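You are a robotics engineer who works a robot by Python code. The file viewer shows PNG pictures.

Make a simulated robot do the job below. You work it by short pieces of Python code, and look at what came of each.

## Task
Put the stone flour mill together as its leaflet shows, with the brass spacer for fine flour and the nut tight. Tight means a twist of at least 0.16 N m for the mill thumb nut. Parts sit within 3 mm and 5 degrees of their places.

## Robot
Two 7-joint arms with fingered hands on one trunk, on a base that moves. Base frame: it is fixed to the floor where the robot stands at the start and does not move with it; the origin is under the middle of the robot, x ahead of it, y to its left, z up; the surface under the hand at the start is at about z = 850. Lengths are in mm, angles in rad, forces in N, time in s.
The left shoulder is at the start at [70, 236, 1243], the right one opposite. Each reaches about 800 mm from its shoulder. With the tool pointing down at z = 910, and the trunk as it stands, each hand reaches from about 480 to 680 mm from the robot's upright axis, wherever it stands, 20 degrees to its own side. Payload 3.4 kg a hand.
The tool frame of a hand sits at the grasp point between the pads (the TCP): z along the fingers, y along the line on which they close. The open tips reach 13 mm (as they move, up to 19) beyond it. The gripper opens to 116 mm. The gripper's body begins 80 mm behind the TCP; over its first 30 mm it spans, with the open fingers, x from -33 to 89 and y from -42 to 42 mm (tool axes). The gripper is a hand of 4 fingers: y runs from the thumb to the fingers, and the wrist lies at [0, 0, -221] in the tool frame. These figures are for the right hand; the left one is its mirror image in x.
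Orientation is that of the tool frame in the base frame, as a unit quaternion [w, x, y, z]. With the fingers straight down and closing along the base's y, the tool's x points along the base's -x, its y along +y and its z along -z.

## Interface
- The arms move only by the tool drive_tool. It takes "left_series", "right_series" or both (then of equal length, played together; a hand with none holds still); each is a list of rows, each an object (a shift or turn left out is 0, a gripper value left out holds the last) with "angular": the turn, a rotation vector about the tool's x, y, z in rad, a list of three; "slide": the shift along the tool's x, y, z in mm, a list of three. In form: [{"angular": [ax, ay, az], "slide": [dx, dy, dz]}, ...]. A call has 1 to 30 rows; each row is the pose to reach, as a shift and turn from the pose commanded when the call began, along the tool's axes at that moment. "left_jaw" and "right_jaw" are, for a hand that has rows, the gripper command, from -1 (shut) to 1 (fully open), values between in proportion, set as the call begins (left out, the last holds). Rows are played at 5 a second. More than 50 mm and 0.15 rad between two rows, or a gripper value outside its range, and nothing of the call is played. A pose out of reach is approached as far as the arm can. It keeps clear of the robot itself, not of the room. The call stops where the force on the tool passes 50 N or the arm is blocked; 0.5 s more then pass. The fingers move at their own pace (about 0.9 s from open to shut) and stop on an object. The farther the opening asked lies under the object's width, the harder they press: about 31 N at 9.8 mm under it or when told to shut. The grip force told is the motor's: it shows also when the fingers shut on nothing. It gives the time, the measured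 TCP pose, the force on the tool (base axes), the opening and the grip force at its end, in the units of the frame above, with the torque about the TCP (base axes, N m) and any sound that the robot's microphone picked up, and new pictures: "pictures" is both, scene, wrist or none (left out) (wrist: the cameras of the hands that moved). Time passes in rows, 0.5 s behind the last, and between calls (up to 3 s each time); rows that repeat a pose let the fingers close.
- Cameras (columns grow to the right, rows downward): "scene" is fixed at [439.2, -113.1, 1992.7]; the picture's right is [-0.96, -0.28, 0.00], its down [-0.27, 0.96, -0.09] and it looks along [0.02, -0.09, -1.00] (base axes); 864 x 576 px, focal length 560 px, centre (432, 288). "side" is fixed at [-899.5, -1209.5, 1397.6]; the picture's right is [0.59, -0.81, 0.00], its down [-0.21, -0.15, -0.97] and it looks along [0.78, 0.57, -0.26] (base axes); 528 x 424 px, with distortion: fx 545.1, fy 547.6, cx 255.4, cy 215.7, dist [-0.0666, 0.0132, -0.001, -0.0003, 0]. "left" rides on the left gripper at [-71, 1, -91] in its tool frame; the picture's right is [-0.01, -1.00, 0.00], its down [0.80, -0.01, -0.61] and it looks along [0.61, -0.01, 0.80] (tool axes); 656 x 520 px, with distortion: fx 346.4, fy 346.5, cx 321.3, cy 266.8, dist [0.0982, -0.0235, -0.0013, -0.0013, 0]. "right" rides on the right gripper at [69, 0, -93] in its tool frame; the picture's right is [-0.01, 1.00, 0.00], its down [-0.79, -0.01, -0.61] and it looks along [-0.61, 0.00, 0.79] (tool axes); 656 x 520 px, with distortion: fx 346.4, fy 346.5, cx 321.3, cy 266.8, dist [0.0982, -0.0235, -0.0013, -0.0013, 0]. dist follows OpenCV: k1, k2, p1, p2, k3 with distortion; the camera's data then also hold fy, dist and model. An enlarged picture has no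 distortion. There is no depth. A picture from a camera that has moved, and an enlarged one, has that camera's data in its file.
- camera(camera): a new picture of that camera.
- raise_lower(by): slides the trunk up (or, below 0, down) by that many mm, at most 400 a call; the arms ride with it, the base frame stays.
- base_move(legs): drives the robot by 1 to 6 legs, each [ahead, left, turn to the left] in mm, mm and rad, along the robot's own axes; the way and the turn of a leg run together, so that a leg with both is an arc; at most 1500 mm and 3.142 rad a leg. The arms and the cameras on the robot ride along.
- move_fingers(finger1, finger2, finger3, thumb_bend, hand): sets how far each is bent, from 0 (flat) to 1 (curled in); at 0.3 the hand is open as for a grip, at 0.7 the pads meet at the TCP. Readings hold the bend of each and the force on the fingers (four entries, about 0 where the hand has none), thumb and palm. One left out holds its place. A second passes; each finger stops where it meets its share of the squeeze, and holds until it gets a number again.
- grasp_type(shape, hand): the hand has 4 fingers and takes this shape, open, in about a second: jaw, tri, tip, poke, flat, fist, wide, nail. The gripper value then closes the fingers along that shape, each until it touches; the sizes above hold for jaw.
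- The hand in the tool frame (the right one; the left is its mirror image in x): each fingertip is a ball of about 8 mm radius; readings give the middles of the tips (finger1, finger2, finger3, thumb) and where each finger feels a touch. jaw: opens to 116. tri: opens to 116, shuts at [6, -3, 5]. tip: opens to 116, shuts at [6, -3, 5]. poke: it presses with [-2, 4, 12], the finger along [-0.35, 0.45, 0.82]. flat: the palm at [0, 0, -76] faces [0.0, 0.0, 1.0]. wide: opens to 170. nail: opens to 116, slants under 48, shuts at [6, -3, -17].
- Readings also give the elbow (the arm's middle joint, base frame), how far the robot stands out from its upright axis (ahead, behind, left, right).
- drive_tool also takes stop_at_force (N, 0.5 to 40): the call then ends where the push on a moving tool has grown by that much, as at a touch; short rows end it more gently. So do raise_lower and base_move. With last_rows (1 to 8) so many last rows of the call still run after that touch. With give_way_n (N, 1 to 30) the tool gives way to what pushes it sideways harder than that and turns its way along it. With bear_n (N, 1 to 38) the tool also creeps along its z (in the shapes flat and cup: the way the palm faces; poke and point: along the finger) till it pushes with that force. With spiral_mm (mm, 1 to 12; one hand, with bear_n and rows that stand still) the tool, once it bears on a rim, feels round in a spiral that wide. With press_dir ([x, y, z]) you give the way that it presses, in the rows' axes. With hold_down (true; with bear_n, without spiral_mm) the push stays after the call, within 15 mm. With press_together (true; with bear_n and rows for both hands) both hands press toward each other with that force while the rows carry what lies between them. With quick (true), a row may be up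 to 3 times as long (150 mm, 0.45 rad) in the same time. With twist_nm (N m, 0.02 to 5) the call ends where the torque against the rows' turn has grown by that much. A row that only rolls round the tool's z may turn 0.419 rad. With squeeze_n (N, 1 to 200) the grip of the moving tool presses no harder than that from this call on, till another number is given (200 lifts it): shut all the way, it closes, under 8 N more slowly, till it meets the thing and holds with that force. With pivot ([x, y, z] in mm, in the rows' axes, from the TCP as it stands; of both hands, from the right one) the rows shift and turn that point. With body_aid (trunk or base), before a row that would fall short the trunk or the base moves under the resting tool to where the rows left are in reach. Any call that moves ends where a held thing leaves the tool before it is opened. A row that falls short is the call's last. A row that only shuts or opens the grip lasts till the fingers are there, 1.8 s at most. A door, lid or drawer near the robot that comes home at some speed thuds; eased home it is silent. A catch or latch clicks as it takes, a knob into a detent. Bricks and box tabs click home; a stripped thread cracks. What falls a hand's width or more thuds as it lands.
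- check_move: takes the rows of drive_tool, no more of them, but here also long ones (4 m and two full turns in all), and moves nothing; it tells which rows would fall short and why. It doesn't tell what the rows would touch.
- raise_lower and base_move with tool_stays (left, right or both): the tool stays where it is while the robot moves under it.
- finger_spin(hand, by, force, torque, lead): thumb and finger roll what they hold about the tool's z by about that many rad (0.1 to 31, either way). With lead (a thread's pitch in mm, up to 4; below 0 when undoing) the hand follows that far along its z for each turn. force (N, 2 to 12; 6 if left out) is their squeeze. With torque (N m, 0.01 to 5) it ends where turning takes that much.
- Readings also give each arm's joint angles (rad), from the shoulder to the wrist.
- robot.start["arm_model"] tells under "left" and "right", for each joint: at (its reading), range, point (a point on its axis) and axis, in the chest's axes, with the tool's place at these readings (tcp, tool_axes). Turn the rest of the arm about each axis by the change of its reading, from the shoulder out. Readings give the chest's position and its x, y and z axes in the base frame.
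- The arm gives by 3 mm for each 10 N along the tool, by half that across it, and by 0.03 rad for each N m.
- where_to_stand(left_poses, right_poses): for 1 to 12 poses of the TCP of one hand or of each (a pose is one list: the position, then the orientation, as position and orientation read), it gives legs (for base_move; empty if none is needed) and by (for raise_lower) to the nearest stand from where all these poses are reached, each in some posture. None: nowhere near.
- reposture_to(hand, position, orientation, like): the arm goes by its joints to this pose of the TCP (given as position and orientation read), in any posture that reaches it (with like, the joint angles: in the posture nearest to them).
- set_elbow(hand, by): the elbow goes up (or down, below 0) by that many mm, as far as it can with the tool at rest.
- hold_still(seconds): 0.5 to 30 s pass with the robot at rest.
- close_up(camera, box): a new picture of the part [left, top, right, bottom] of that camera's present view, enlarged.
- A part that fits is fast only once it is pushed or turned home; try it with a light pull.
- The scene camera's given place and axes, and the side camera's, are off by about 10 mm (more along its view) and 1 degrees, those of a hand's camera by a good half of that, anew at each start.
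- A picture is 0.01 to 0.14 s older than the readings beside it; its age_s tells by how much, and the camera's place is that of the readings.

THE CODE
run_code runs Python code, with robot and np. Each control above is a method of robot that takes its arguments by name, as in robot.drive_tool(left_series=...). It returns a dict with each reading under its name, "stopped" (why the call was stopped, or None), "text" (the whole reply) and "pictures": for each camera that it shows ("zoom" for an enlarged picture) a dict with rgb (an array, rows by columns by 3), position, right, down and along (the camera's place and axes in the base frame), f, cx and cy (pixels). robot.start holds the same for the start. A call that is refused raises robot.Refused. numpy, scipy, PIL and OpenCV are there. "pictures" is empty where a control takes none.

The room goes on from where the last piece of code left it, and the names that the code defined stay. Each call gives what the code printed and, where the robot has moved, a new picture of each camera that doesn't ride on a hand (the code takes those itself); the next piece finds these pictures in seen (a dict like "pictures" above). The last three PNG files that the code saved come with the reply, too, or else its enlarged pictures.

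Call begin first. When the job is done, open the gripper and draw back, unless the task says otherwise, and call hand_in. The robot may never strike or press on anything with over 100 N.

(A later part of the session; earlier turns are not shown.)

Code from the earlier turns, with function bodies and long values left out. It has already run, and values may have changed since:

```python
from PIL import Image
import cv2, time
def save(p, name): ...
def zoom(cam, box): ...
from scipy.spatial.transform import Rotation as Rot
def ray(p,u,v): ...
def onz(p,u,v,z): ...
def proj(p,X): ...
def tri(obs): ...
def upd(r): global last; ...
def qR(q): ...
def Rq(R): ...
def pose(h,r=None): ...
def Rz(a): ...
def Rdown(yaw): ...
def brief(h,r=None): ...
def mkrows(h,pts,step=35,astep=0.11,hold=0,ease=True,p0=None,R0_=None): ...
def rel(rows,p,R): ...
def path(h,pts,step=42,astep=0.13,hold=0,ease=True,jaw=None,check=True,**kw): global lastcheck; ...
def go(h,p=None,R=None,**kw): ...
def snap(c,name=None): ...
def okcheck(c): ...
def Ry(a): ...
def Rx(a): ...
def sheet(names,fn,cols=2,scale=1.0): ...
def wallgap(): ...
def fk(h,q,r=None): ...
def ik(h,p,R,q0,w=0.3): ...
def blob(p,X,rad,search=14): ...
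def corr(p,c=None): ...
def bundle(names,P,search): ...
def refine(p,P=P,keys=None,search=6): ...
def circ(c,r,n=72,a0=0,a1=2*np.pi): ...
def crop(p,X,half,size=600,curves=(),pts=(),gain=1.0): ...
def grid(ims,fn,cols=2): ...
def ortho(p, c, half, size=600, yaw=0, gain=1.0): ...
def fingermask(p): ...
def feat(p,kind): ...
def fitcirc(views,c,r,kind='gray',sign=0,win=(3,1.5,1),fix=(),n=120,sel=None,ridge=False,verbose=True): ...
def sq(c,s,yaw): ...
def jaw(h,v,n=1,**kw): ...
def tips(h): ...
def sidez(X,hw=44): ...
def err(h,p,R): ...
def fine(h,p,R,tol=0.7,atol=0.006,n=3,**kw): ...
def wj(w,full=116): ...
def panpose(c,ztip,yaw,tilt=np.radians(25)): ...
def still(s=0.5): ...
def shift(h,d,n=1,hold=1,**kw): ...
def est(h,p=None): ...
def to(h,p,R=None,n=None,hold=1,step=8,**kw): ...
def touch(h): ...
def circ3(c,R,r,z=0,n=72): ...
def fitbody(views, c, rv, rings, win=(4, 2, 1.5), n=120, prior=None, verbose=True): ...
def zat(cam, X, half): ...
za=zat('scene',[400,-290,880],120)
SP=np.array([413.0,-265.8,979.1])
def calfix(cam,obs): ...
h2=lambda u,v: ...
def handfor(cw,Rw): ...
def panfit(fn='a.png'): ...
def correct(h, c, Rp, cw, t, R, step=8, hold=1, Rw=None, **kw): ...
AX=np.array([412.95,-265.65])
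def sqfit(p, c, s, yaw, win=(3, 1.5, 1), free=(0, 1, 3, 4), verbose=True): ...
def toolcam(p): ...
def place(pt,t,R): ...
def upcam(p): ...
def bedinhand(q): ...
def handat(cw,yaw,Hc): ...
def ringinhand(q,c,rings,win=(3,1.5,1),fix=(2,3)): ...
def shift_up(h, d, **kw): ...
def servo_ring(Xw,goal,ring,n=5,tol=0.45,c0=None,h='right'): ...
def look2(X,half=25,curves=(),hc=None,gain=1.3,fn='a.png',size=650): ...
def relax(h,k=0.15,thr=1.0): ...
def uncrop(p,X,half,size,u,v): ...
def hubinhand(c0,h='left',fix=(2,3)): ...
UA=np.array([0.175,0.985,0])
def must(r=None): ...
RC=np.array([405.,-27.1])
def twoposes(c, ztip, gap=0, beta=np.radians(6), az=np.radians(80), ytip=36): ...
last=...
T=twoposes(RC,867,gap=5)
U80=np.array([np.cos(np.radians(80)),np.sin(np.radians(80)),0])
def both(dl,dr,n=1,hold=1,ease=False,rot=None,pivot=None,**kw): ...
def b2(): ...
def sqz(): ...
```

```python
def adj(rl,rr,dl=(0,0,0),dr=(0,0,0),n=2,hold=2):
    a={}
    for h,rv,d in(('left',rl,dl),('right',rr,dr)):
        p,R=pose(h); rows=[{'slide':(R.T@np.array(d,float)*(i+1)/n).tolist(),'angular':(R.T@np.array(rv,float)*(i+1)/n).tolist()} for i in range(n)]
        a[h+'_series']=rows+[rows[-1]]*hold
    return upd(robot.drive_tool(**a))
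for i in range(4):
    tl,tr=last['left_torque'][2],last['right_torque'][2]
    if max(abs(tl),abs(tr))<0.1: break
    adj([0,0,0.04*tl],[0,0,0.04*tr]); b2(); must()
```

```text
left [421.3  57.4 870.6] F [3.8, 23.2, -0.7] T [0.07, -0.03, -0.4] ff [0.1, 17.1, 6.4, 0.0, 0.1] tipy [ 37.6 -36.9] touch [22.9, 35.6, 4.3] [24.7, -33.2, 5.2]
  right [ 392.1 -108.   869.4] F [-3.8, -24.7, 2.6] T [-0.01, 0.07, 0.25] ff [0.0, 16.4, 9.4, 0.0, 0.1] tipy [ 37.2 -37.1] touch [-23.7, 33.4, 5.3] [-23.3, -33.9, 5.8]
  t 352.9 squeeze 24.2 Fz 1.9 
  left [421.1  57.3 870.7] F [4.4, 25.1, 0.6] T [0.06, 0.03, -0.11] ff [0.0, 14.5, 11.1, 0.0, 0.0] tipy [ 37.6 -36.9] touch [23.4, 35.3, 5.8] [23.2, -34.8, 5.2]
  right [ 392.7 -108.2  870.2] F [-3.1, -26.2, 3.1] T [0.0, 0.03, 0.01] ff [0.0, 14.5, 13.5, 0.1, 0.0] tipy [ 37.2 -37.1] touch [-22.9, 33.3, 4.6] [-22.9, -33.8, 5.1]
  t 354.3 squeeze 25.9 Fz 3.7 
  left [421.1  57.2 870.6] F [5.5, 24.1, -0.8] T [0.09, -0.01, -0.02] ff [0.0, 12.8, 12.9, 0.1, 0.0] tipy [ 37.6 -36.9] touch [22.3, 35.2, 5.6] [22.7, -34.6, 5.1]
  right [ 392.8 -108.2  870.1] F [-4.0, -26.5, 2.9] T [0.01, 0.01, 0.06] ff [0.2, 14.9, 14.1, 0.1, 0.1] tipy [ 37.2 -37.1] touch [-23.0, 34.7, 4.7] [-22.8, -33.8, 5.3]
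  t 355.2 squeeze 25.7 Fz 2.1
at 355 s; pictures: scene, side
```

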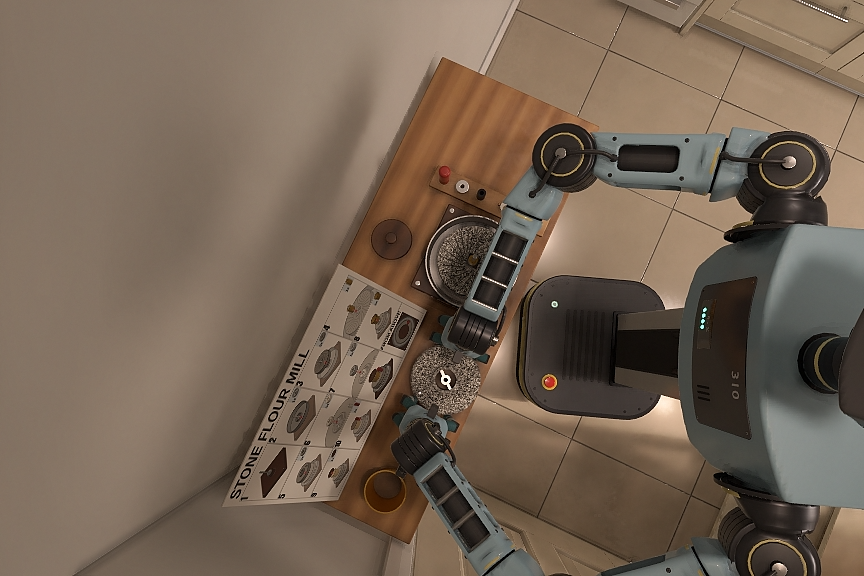

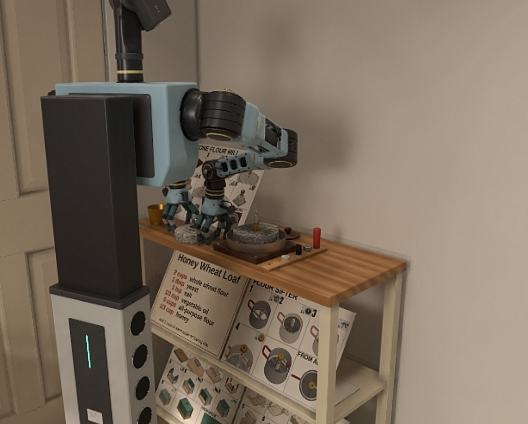

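```python
both(-U80*2.3,U80*2.3,n=3,hold=2); b2(); must()
def track(qa,qb,box):
    a=cv2.cvtColor(qa['rgb'],cv2.COLOR_RGB2GRAY).astype(np.float32); b=cv2.cvtColor(qb['rgb'],cv2.COLOR_RGB2GRAY).astype(np.float32)
    x0,y0,x1,y1=box; m=30; T_=a[y0:y1,x0:x1]; S=b[max(0,y0-m):y1+m,x0-m:x1+m]
    res=cv2.matchTemplate(S,T_,cv2.TM_CCOEFF_NORMED); res=cv2.resize(res,None,fx=8,fy=8,interpolation=cv2.INTER_CUBIC)
    j,i=np.unravel_index(res.argmax(),res.shape); return round((i+.5)/8-.5-m,1),round((j+.5)/8-.5-m,1),round(float(res.max()),2)
QL,QR=snap('left'),snap('right')
def slip(): print('  slip px L',track(QL,snap('left'),(280,270,370,370)),'R',track(QR,snap('right'),(290,290,380,390)))
both([0,0,9],[0,0,9],n=6,hold=3,ease=True); b2(); must(); slip()
for d in (UA*18,-UA*18,UA*18,-UA*18):
    both(d,d,n=4,hold=0,ease=True); must()
still(2); b2(); slip()
save(zat('side',[400,-40,900],100),'b.png')
grid([snap('left')['rgb'],snap('right')['rgb']],'c.png')
```

```text
left [421.1  57.3 870.2] F [5.9, 29.9, 0.8] T [0.09, -0.07, -0.04] ff [0.0, 15.7, 15.0, 0.0, 0.0] tipy [ 38.2 -35.5] touch [22.6, 36.1, 5.1] [22.9, -33.9, 5.1]
  right [ 393.4 -107.9  871.1] F [-4.6, -33.0, 5.5] T [-0.02, 0.06, 0.06] ff [0.0, 18.3, 16.3, 0.0, 0.0] tipy [ 37.5 -37.2] touch [-23.2, 35.3, 5.0] [-22.8, -33.8, 6.0]
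  t 356.6 squeeze 31.9 Fz 6.3 
  left [421.5  57.4 876.8] F [5.6, 31.6, -5.8] T [0.21, 0.02, -0.04] ff [0.1, 17.3, 15.6, 0.0, 0.0] tipy [ 37.2 -37.9] touch [22.9, 34.3, 5.9] [22.7, -35.5, 5.7]
  right [ 392.8 -108.1  875.3] F [-5.4, -30.7, -6.1] T [-0.22, -0.01, 0.11] ff [0.0, 18.7, 16.2, 0.0, 0.0] tipy [ 36.4 -37.4] touch [-22.6, 35.3, 4.6] [-23.0, -34.0, 4.6]
  t 359.0 squeeze 31.6 Fz -11.9 
  slip px L (np.float64(1.8), np.float64(-0.7), 1.0) R (np.float64(-1.2), np.float64(-1.8), 0.96)
  left [421.2  58.6 877.1] F [5.5, 29.7, -6.0] T [0.24, -0.11, -0.07] ff [0.0, 16.5, 15.8, 0.1, 0.0] tipy [ 36.9 -36.3] touch [22.4, 34.9, 4.9] [23.7, -34.5, 4.7]
  right [ 392.4 -107.7  875.2] F [-5.8, -29.1, -6.2] T [-0.18, 0.05, 0.14] ff [0.0, 19.4, 16.0, 0.0, 0.0] tipy [ 36.4 -37.2] touch [-23.1, 35.4, 5.6] [-23.0, -33.9, 4.2]
  t 365.8 squeeze 29.9 Fz -12.2 
  slip px L (np.float64(0.8), np.float64(-1.9), 0.98) R (np.float64(-0.3), np.float64(-1.3), 0.96)
at 366 s; pictures: scene, side, b.png, c.png
```

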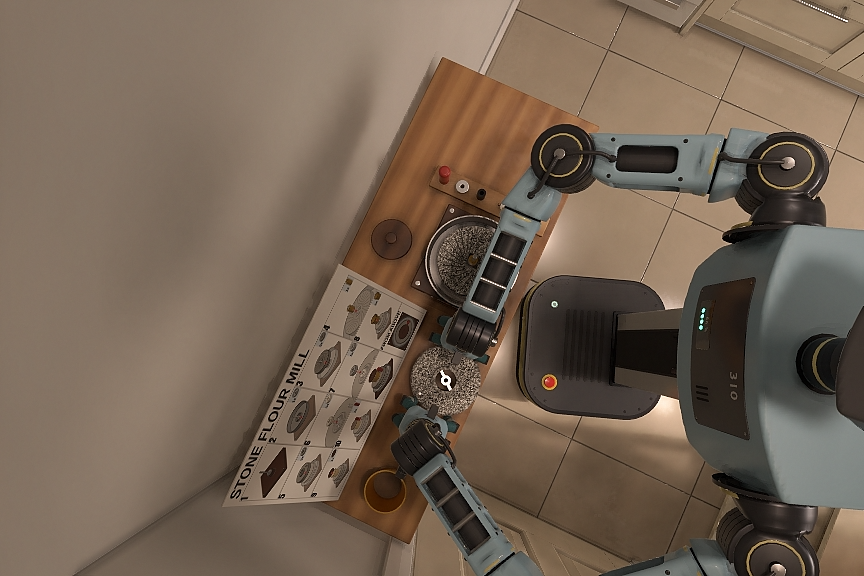

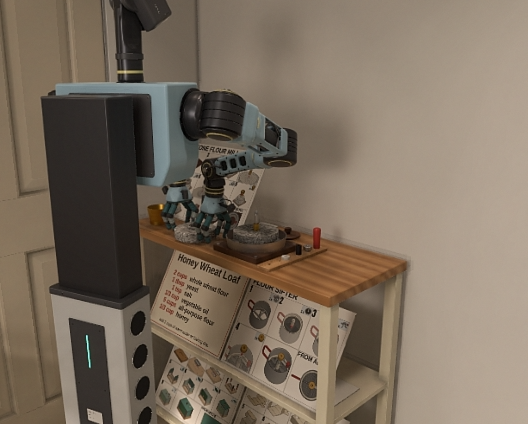

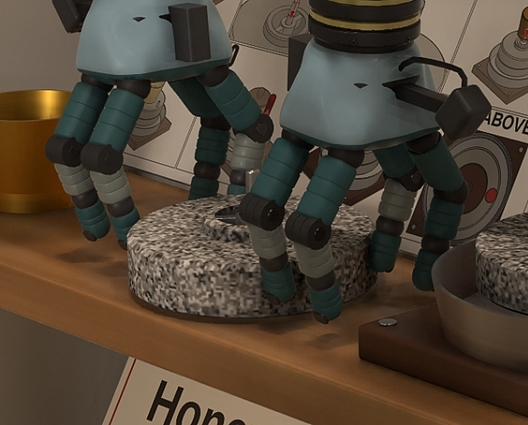

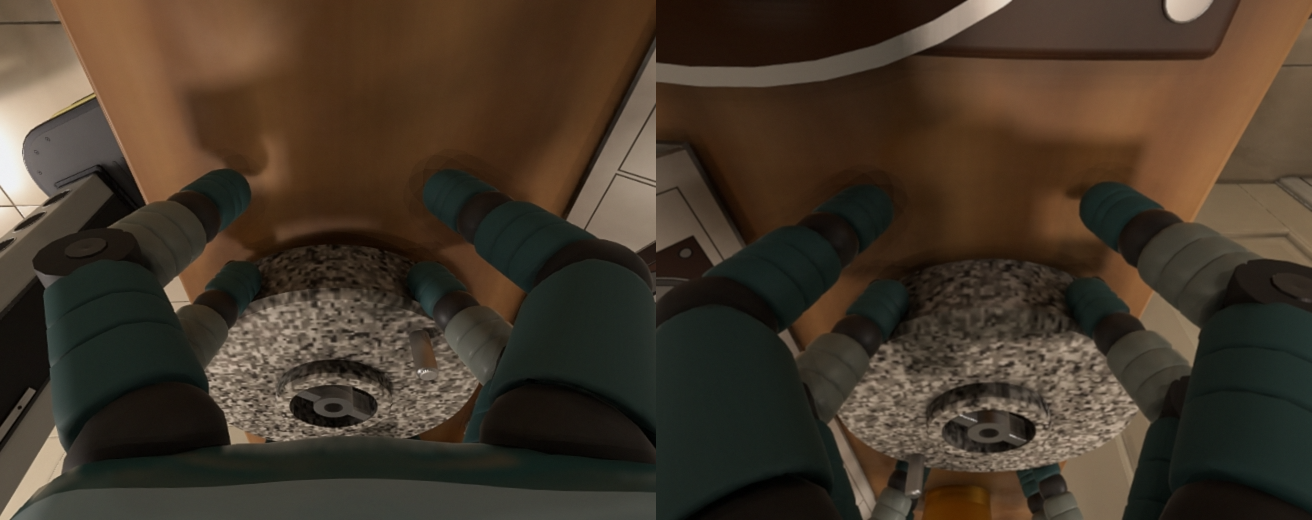

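```python
def guard():
    must(); s=sqz(); fz=last['left_ft_force'][2]+last['right_ft_force'][2]
    if s<22 or s>42 or fz>-8: raise RuntimeError('squeeze %.1f fz %.1f'%(s,fz))
for dz in (10,40,45,42):
    upd(robot.raise_lower(by=dz)); b2(); slip(); guard()
print(last['trunk travel left (down, up)'],wallgap())
save(zat('side',[405,-100,980],130),'b.png')
```

```text
left [421.9  57.9 887.2] F [5.4, 30.2, -5.5] T [0.25, -0.06, -0.03] ff [0.1, 17.2, 16.5, 0.1, 0.1] tipy [ 36.9 -36.3] touch [23.2, 35.0, 5.7] [22.7, -33.6, 4.8]
  right [ 392.5 -107.4  883.4] F [-5.0, -31.0, -5.5] T [-0.2, 0.0, 0.14] ff [0.0, 19.6, 16.4, 0.0, 0.1] tipy [ 36.4 -35.9] touch [-22.6, 34.3, 5.0] [-23.5, -34.4, 5.1]
  t 366.7 squeeze 31.0 Fz -11.0 
  slip px L (np.float64(0.6), np.float64(-2.2), 0.97) R (np.float64(-0.6), np.float64(-1.7), 0.94)
  left [422.3  58.2 926.8] F [5.0, 30.0, -5.4] T [0.23, -0.08, -0.02] ff [0.0, 16.5, 16.7, 0.0, 0.0] tipy [ 36.9 -36.3] touch [22.7, 34.1, 4.9] [22.7, -34.2, 5.2]
  right [ 392.7 -106.3  923.2] F [-6.2, -29.9, -5.6] T [-0.23, 0.02, 0.17] ff [0.1, 20.0, 15.9, 0.1, 0.0] tipy [ 36.4 -35.9] touch [-22.8, 33.1, 5.3] [-22.9, -33.6, 5.2]
  t 367.9 squeeze 30.5 Fz -11.0 
  slip px L (np.float64(0.7), np.float64(-1.7), 0.95) R (np.float64(-1.2), np.float64(-1.6), 0.88)
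  left [419.7  57.9 971.7] F [4.9, 30.0, -5.2] T [0.26, -0.12, -0.05] ff [0.1, 16.7, 16.6, 0.0, 0.1] tipy [ 36.9 -36.3] touch [23.1, 34.7, 5.4] [23.3, -33.9, 4.7]
  right [ 392.1 -106.9  968.6] F [-5.2, -29.7, -7.1] T [-0.25, 0.06, 0.18] ff [0.0, 20.3, 16.7, 0.0, 0.1] tipy [ 36.3 -35.9] touch [-22.9, 33.8, 5.2] [-21.6, -34.5, 4.0]
  t 369.1 squeeze 30.3 Fz -12.3 
  slip px L (np.float64(0.7), np.float64(-1.7), 0.97) R (np.float64(-1.6), np.float64(-1.7), 0.89)
  left [ 421.4   58.3 1013.4] F [6.2, 29.1, -5.1] T [0.2, -0.06, -0.01] ff [0.0, 16.9, 17.0, 0.0, 0.0] tipy [ 35.9 -36.3] touch [23.4, 34.9, 4.5] [22.4, -35.4, 4.7]
  right [ 393.8 -106.6 1011. ] F [-5.8, -29.9, -5.3] T [-0.25, 0.0, 0.14] ff [0.0, 20.8, 16.5, 0.0, 0.2] tipy [ 36.3 -35.9] touch [-23.2, 34.6, 4.8] [-22.2, -34.4, 4.7]
  t 370.4 squeeze 30.1 Fz -10.4 
  slip px L (np.float64(1.6), np.float64(-1.7), 0.97) R (np.float64(-1.4), np.float64(-1.7), 0.88)
[-935.0, 5.0] 117.36609999999999
at 370 s; pictures: scene, side, b.png
```

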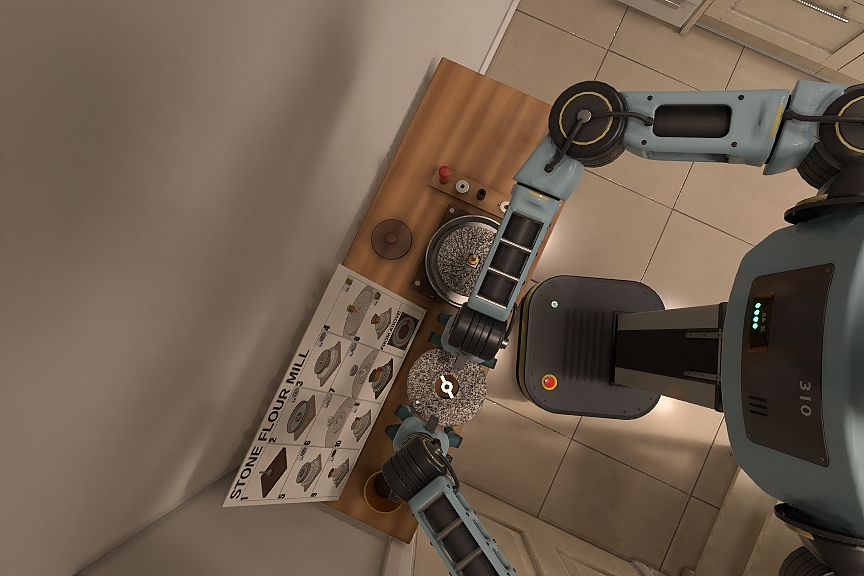

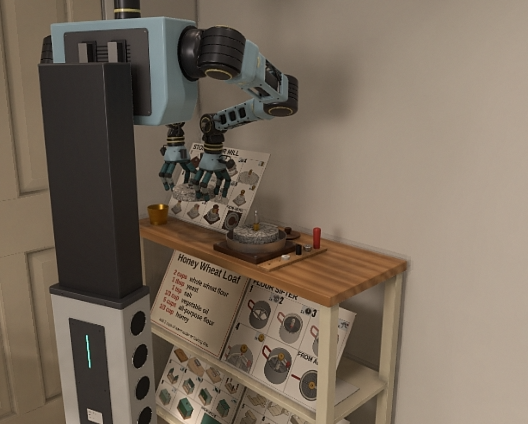

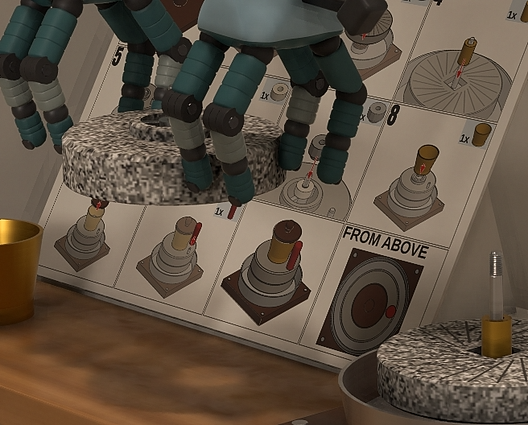

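```python
cen=(est('left')[0]+est('right')[0])/2; print(cen)
D=np.r_[AX-cen[:2],0]; print(D)
a={h+'_series':[{'slide':(pose(h)[1].T@D*s).tolist()} for s in np.linspace(0.1,1,10)] for h in('left','right')}
c=robot.check_move(**a); print(c['text'][:300])
if okcheck(c):
    for i in range(5):
        both(D/5,D/5,n=8,hold=1,ease=True); b2(); slip(); guard()
        if sqz()<27: both(-U80*1.2,U80*1.2,n=2,hold=1)
        if sqz()>36: both(U80*1.2,-U80*1.2,n=2,hold=1)
save(zat('side',[*AX,990],100),'b.png'); save(zat('scene',[*AX,1020],90),'a.png')
```

```text
[ 406.92  -23.75 1012.65]
[   6.03 -241.9     0.  ]
every row is in reach
left fingertips at the last pose, as now bent (base frame): [[393.0, -170.0, 1016.0], [384.0, -207.0, 1018.0], [455.0, -223.0, 1018.0], [463.0, -187.0, 1015.0]]
right fingertips at the last pose, as now bent (base frame): [[360.0, -354.0, 1005.0], [365.0, -316.0, 1008.0], [438.
  left [ 421.1    9.  1014.9] F [6.0, 29.3, -4.1] T [0.22, -0.03, 0.02] ff [0.0, 16.9, 16.4, 0.0, 0.0] tipy [ 35.9 -36.3] touch [22.7, 35.4, 4.8] [23.3, -34.9, 5.1]
  right [ 393.7 -155.8 1010.8] F [-5.0, -29.9, -5.6] T [-0.24, 0.02, 0.13] ff [0.1, 20.6, 17.1, 0.0, 0.0] tipy [ 37.9 -35.9] touch [-22.9, 34.4, 4.2] [-22.9, -34.3, 5.1]
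  t 372.4 squeeze 30.1 Fz -9.7 
  slip px L (np.float64(1.4), np.float64(-2.3), 0.93) R (np.float64(-0.4), np.float64(-2.2), 0.86)
  left [ 424.   -40.1 1015.4] F [4.8, 28.5, -4.8] T [0.21, -0.09, -0.1] ff [0.0, 16.8, 15.4, 0.1, 0.0] tipy [ 37.3 -35.8] touch [22.7, 34.2, 5.1] [23.1, -33.9, 6.0]
  right [ 394.4 -205.  1009.9] F [-5.0, -29.0, -6.2] T [-0.21, 0.04, 0.14] ff [0.0, 19.4, 16.7, 0.1, 0.0] tipy [ 37.1 -35.4] touch [-23.4, 34.4, 5.3] [-22.2, -33.3, 5.0]
  t 374.7 squeeze 29.2 Fz -11.0 
  slip px L (np.float64(0.4), np.float64(-2.8), 0.89) R (np.float64(-0.4), np.float64(-1.8), 0.79)
  left [ 423.8  -88.  1016.6] F [4.3, 27.9, -3.7] T [0.2, -0.05, -0.14] ff [0.1, 17.6, 14.7, 0.0, 0.0] tipy [ 37.3 -35.7] touch [23.4, 35.4, 6.0] [22.7, -33.8, 5.2]
  right [ 394.2 -253.7 1008.4] F [-5.5, -29.2, -7.1] T [-0.22, -0.05, 0.09] ff [0.1, 19.3, 17.3, 0.0, 0.1] tipy [ 37.2 -35.4] touch [-22.6, 33.8, 5.2] [-21.6, -32.7, 4.7]
  t 376.7 squeeze 29.0 Fz -10.8 
  slip px L (np.float64(-0.3), np.float64(-2.4), 0.81) R (np.float64(0.3), np.float64(-2.3), 0.63)
  left [ 427.2 -138.1 1017.3] F [4.3, 28.2, -4.2] T [0.19, -0.06, -0.22] ff [0.1, 17.8, 13.4, 0.1, 0.1] tipy [ 35.7 -37.3] touch [23.5, 34.8, 5.1] [22.2, -34.4, 5.9]
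  right [ 397.5 -303.8 1006.3] F [-4.2, -28.0, -7.5] T [-0.23, 0.07, 0.01] ff [0.0, 18.6, 17.2, 0.0, 0.0] tipy [ 35.6 -37.1] touch [-22.9, 32.6, 5.4] [-22.5, -33.8, 4.7]
  t 379.0 squeeze 28.4 Fz -11.7 
  slip px L (np.float64(0.9), np.float64(-2.8), 0.75) R (np.float64(-2.4), np.float64(-2.8), 0.49)
  left [ 428.4 -186.1 1019.4] F [4.0, 28.7, -3.7] T [0.21, -0.01, -0.3] ff [0.0, 18.8, 12.6, 0.0, 0.0] tipy [ 36.9 -35.8] touch [22.8, 35.0, 5.0] [23.1, -34.0, 4.8]
  right [ 398.4 -350.3 1006. ] F [-4.8, -28.3, -8.5] T [-0.28, -0.03, -0.01] ff [0.0, 18.2, 18.0, 0.0, 0.0] tipy [ 37.1 -34.8] touch [-23.1, 33.7, 3.8] [-22.2, -33.1, 5.3]
  t 381.1 squeeze 28.8 Fz -12.2 
  slip px L (np.float64(-0.1), np.float64(-3.2), 0.69) R (np.float64(0.3), np.float64(-2.7), 0.41)
at 381 s; pictures: scene, side, b.png, a.png
```

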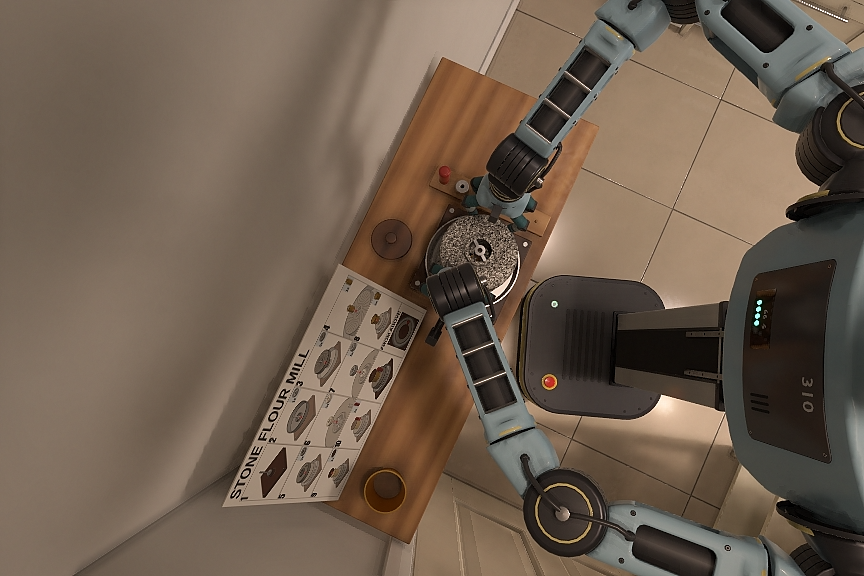

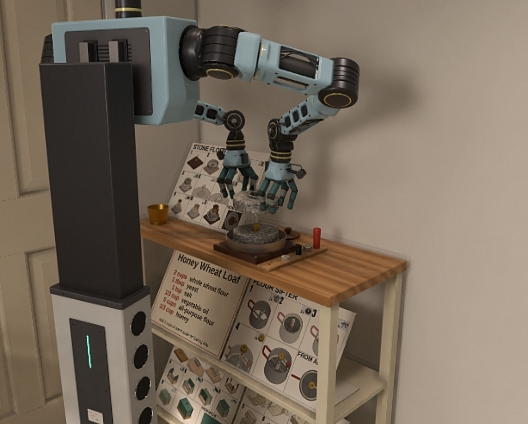

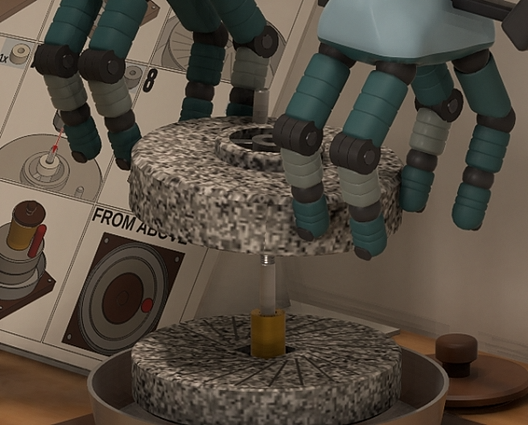

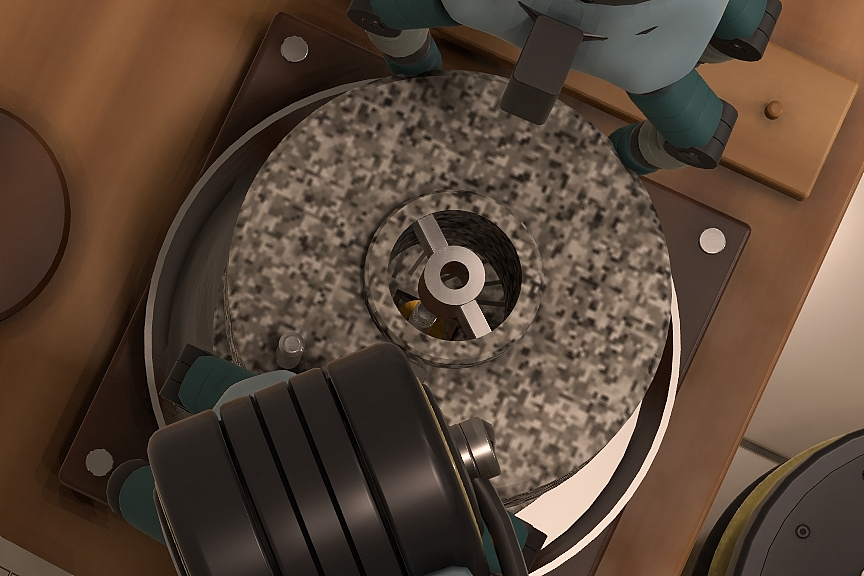

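```python
dz=est('left')[0][2]-est('right')[0][2]; print(dz)
both([0,0,-dz/2+0.5],[0,0,dz/2-0.5],n=6,hold=2); b2(); guard()
def runfit(c0,fn='a.png'):
    zs=corr(zat('scene',c0,20)); zd=corr(zat('side',c0-[0,0,25],80)); ql=snap('left'); qr=snap('right'); zl=corr(zat('left',c0,40)); zr=corr(zat('right',c0,40))
    o=fitcirc([zs],c0,4.4,'gray',1,win=(4,2,1),fix=(2,3),verbose=False)
    o=fitcirc([zs,zl,zr],o[:3],4.4,'gray',1,win=(2,1.5,1),fix=(3,))
    c=o[:3]; cv=[circ(c,4.4),circ(c,9.5),circ(c-[0,0,13.5],69.8),circ(c-[0,0,39.5],69.8),circ(c-[0,0,20],9.5)]
    grid([crop(zs,c,30,size=600,curves=cv+[circ(SP,3.2)],gain=1.2),crop(zd,c-[0,0,25],80,size=600,curves=cv+[np.array([[*AX,900],[*AX,1050]])],gain=1.3),crop(zl,c,40,size=600,curves=cv,gain=1.3),crop(zr,c,40,size=600,curves=cv,gain=1.3)],fn)
    return c,zs,zd
cen=(est('left')[0]+est('right')[0])/2; print(cen)
c,zs,zd=runfit(cen+[0,-1,21])
```

```text
12.653383272342467
  left [ 427.7 -186.4 1012.8] F [2.7, 29.1, -4.9] T [0.23, -0.04, -0.34] ff [0.0, 19.6, 11.7, 0.0, 0.0] tipy [ 36.9 -35.8] touch [23.2, 35.2, 5.2] [23.2, -33.1, 5.1]
  right [ 398.3 -350.3 1012.7] F [-3.2, -28.6, -5.7] T [-0.22, 0.07, -0.03] ff [0.0, 16.8, 18.5, 0.0, 0.1] tipy [ 37.1 -34.8] touch [-22.8, 34.5, 5.5] [-21.9, -33.4, 4.3]
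  t 382.8 squeeze 28.9 Fz -10.6 
[ 412.76 -268.28 1012.54]
  circle [ 413.68 -267.2  1034.46    4.4 ] n 275 med 0.35
at 383 s; pictures: scene, side, a.png
```

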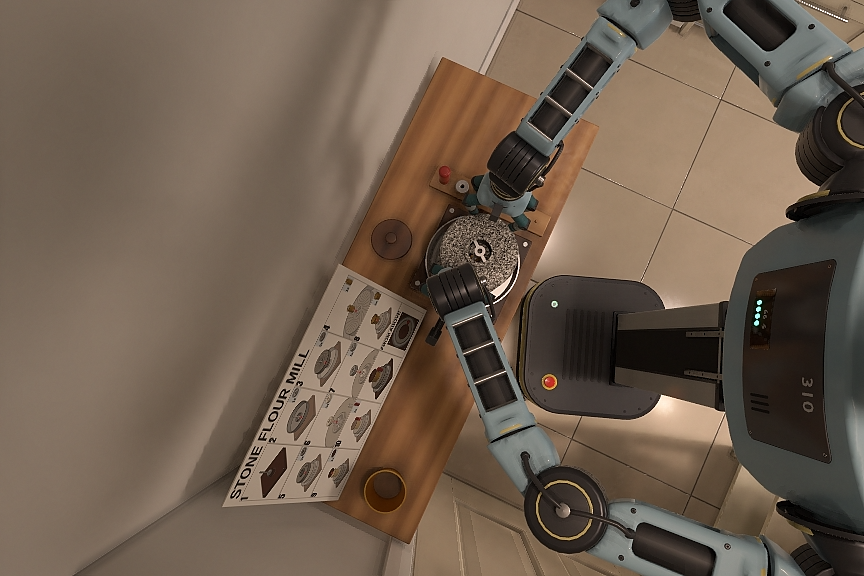

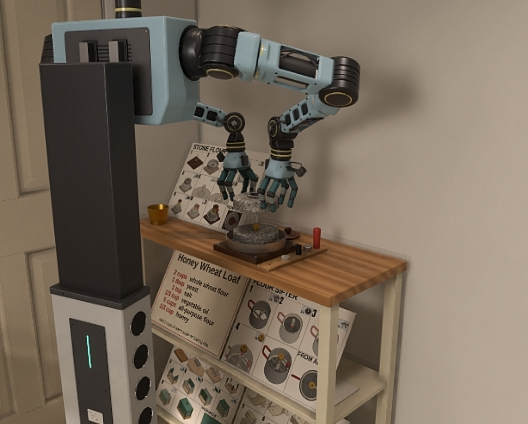

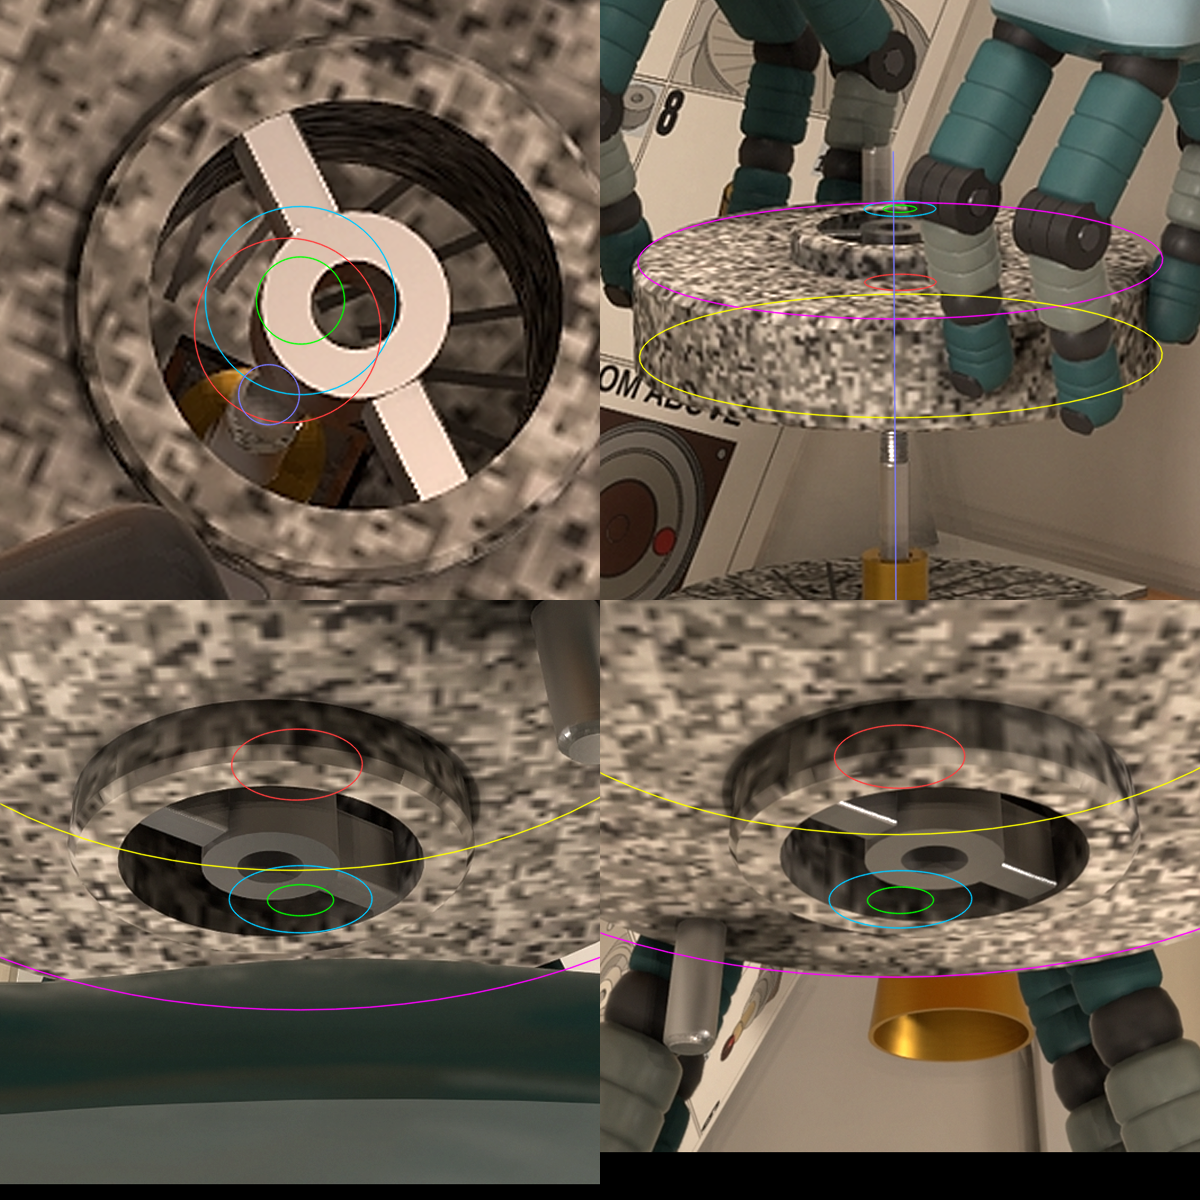

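```python
X0=c.copy()
zl=corr(zat('left',X0,40)); zr=corr(zat('right',X0,40))
c1,e=tri([uncrop(zs,X0,30,600,356,305),uncrop(zd,X0-[0,0,25],80,600,290,227),uncrop(zl,X0,40,600,270,265),uncrop(zr,X0,40,600,334,259)]); print(c1,e)
def runfit(c0,fn='a.png',win=(2.5,1.5,1),zfix=False):
    zs=corr(zat('scene',c0,20)); zd=corr(zat('side',c0-[0,0,25],80)); zl=corr(zat('left',c0,40)); zr=corr(zat('right',c0,40))
    o=fitcirc([zl,zr],c0,4.4,'gray',1,win=win,fix=(3,))
    o=fitcirc([zs],[c0[0],c0[1],o[2]],9.5,'gray',-1,win=win,fix=(2,))
    c=o[:3]; cv=[circ(c,4.4),circ(c,9.5),circ(c-[0,0,13.5],69.8),circ(c-[0,0,39.5],69.8),circ(c-[0,0,20],9.5)]
    grid([crop(zs,c,30,size=600,curves=cv+[circ(SP,3.2)],gain=1.2),crop(zd,c-[0,0,25],80,size=600,curves=cv+[np.array([[*AX,900],[*AX,1050]])],gain=1.3),crop(zl,c,40,size=600,curves=cv,gain=1.3),crop(zr,c,40,size=600,curves=cv,gain=1.3)],fn)
    return c,zs,zd
c,zs,zd=runfit(c1)
Image.fromarray(crop(zd,c-[0,0,25],80,size=1100,curves=[circ(c-[0,0,13.5],69.8),circ(c-[0,0,39.5],69.8)],gain=1.3)[250:850]).save('b.png')
```

```text
[ 408.74 -268.13 1029.72] [1.1, 0.8, 1.2, 0.1]
  circle [ 409.33 -267.1  1029.45    4.4 ] n 240 med 0.2
  circle [ 408.09 -269.   1029.45    9.44] n 120 med 0.01
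at 383 s; pictures: a.png, b.png
```

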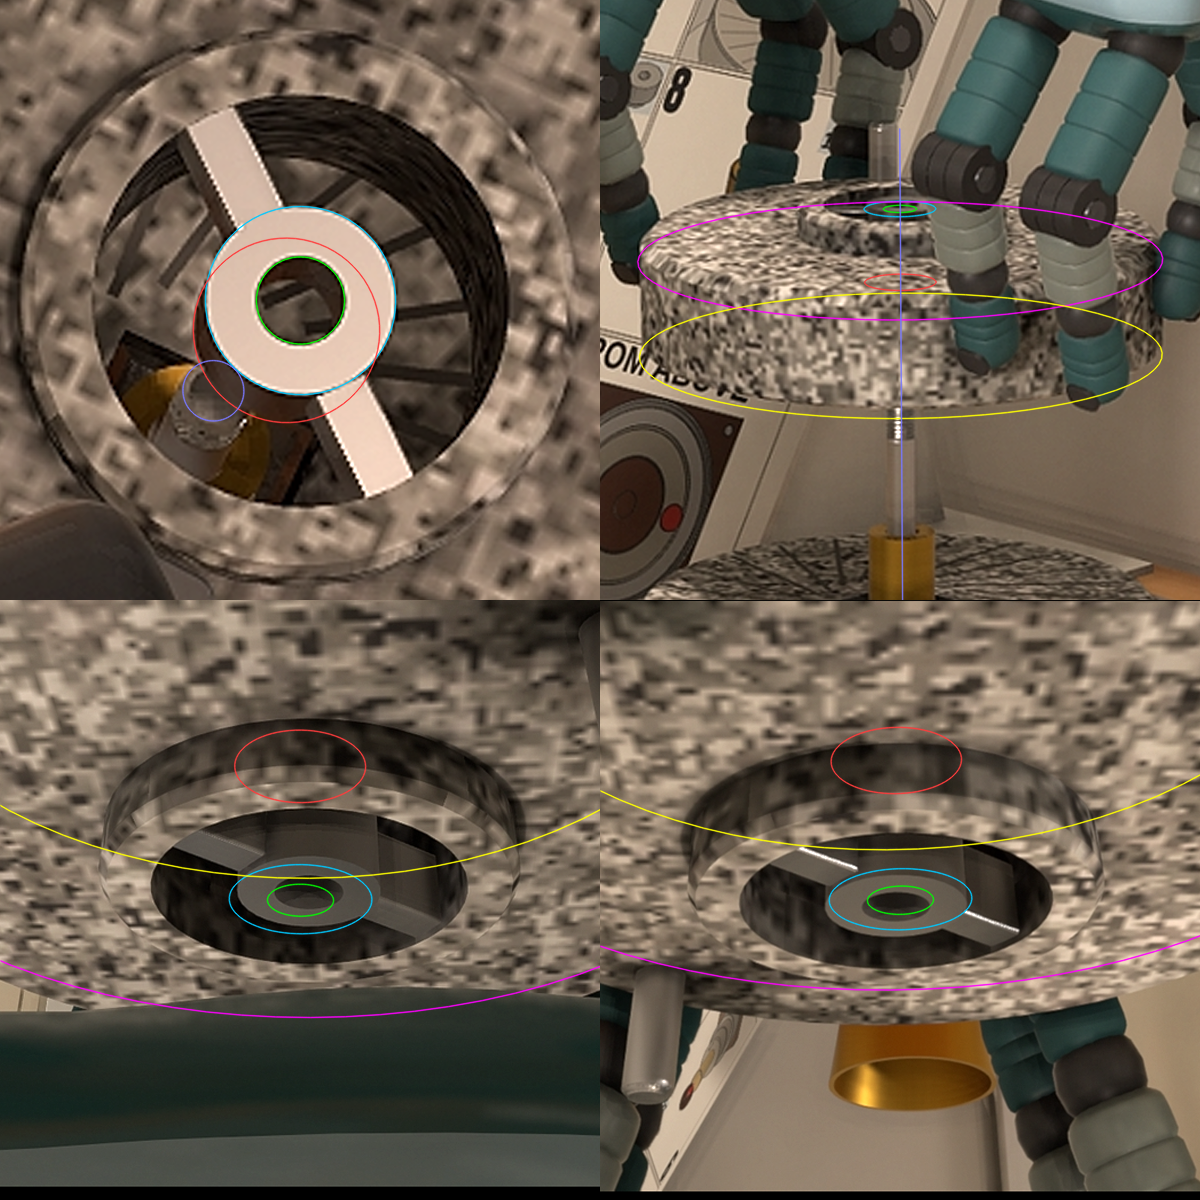

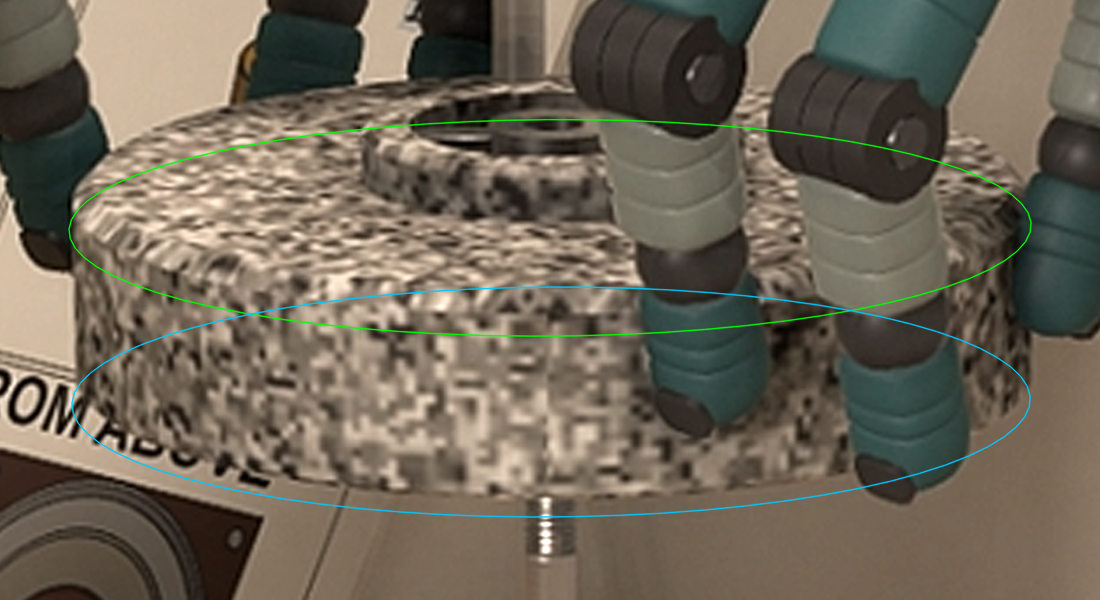

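```python
zsp=corr(za); o1=fitcirc([zsp],SP,3.1,'gray',-1,win=(1.5,1),fix=(2,)); o2=fitcirc([zs],SP,3.1,'gray',0,win=(1.5,1),fix=(2,))
grid([crop(zsp,SP,10,size=500,curves=[circ(o1,o1[3])]),crop(zs,SP,10,size=500,curves=[circ(o1,o1[3]),circ(o2,o2[3])],gain=2)],'b.png')
d=np.r_[o1[:2]-c[:2],0]; print(d)
both(d,d,n=4,hold=2); b2(); guard()
upd(robot.raise_lower(by=-24,stop_at_force=5)); b2(); guard()
c,zs,zd=runfit(c+d-[0,0,24])
```

```text
circle [ 412.66 -265.48  979.1     2.97] n 115 med 0.02
  circle [ 412.02 -265.63  979.1     3.41] n 107 med 0.14
[4.57 3.52 0.  ]
  left [ 432.8 -183.2 1011.8] F [3.1, 28.1, -5.5] T [0.16, -0.07, -0.21] ff [0.0, 18.4, 12.1, 0.0, 0.0] tipy [ 36.1 -37.2] touch [22.9, 35.2, 5.4] [23.1, -33.6, 4.8]
  right [ 403.5 -349.  1013.1] F [-4.2, -28.0, -6.2] T [-0.22, 0.05, 0.03] ff [0.1, 17.2, 17.2, 0.0, 0.0] tipy [ 37.1 -34.8] touch [-22.3, 34.1, 5.5] [-22.0, -33.0, 5.0]
  t 384.1 squeeze 28.3 Fz -11.7 
  left [ 432.4 -183.   989.3] F [3.8, 27.4, -6.1] T [0.21, -0.11, -0.28] ff [0.0, 18.3, 11.9, 0.1, 0.1] tipy [ 36.1 -37.2] touch [22.8, 35.7, 5.0] [22.9, -34.1, 4.5]
  right [ 403.4 -348.5  989.1] F [-3.3, -27.2, -6.1] T [-0.2, 0.08, -0.03] ff [0.1, 17.4, 16.7, 0.0, 0.0] tipy [ 35.7 -35.5] touch [-22.6, 34.0, 4.9] [-21.8, -34.0, 5.3]
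  t 386.5 squeeze 27.5 Fz -12.2 
  circle [ 413.48 -264.87 1005.77    4.4 ] n 215 med 0.18
  circle [ 413.89 -265.51 1005.77    9.45] n 120 med 0.01
at 387 s; pictures: scene, side, b.png, a.png
```

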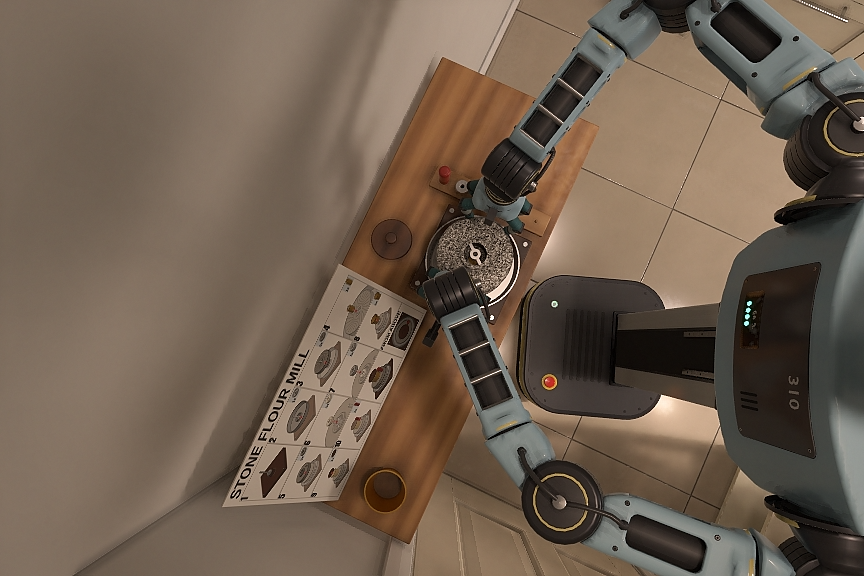

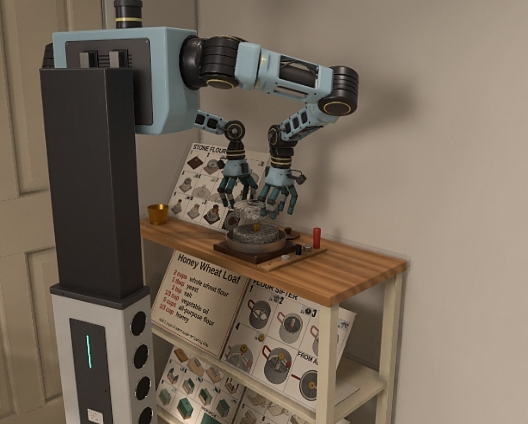

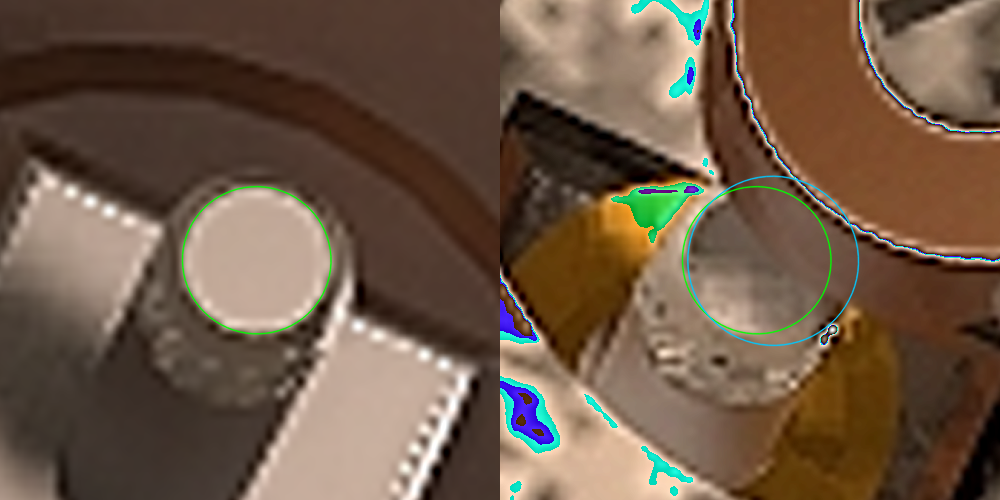

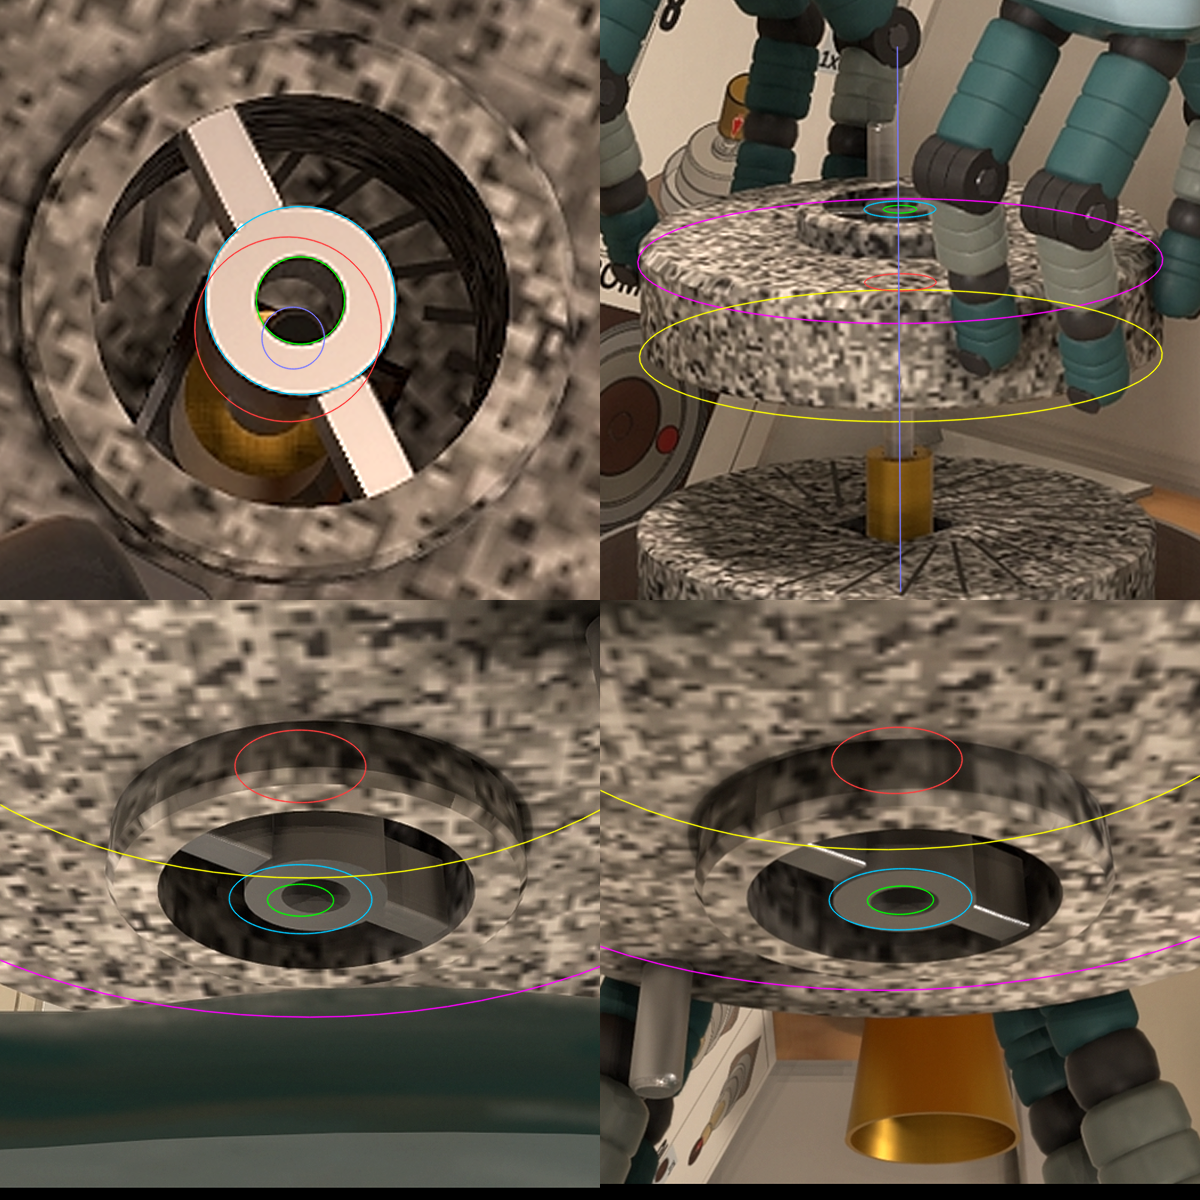

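```python
SPS=o1[:3].copy()
def hubscene(c0):
    zs=corr(zat('scene',c0,20)); o=fitcirc([zs],c0,9.45,'gray',-1,win=(2.5,1.5,1),fix=(2,3),verbose=False); return o[:3],zs
for i in range(3):
    d=np.r_[SPS[:2]-c[:2],0]; print('off',d)
    if np.linalg.norm(d)<0.45: break
    both(d*0.8,d*0.8,n=2,hold=2); guard(); c,zs=hubscene(c+d*0.8)
upd(robot.raise_lower(by=-14,stop_at_force=4)); b2()
c,zs=hubscene(c-[0,0,14]); print(c)
Image.fromarray(crop(zs,c,25,size=600,curves=[circ(c,9.45),circ(SPS,3)],gain=1.2)).save('a.png')
```

```text
off [-1.23  0.03  0.  ]
off [0.52 0.45 0.  ]
off [-0.38 -0.11  0.  ]
  left [ 432.9 -183.   973.6] F [3.9, 29.0, -6.2] T [0.2, -0.12, -0.24] ff [0.0, 18.3, 12.7, 0.0, 0.0] tipy [ 36.  -35.7] touch [22.6, 34.0, 4.9] [22.6, -34.4, 4.9]
  right [ 403.5 -348.5  976.3] F [-4.1, -27.4, -5.6] T [-0.19, 0.04, 0.07] ff [0.0, 18.1, 17.0, 0.1, 0.0] tipy [ 37.4 -36.3] touch [-22.9, 34.1, 5.2] [-22.0, -33.3, 4.2]
  t 390.1 squeeze 28.5 Fz -11.8 
[ 412.98 -264.9   991.77]
at 390 s; pictures: scene, side, a.png
```

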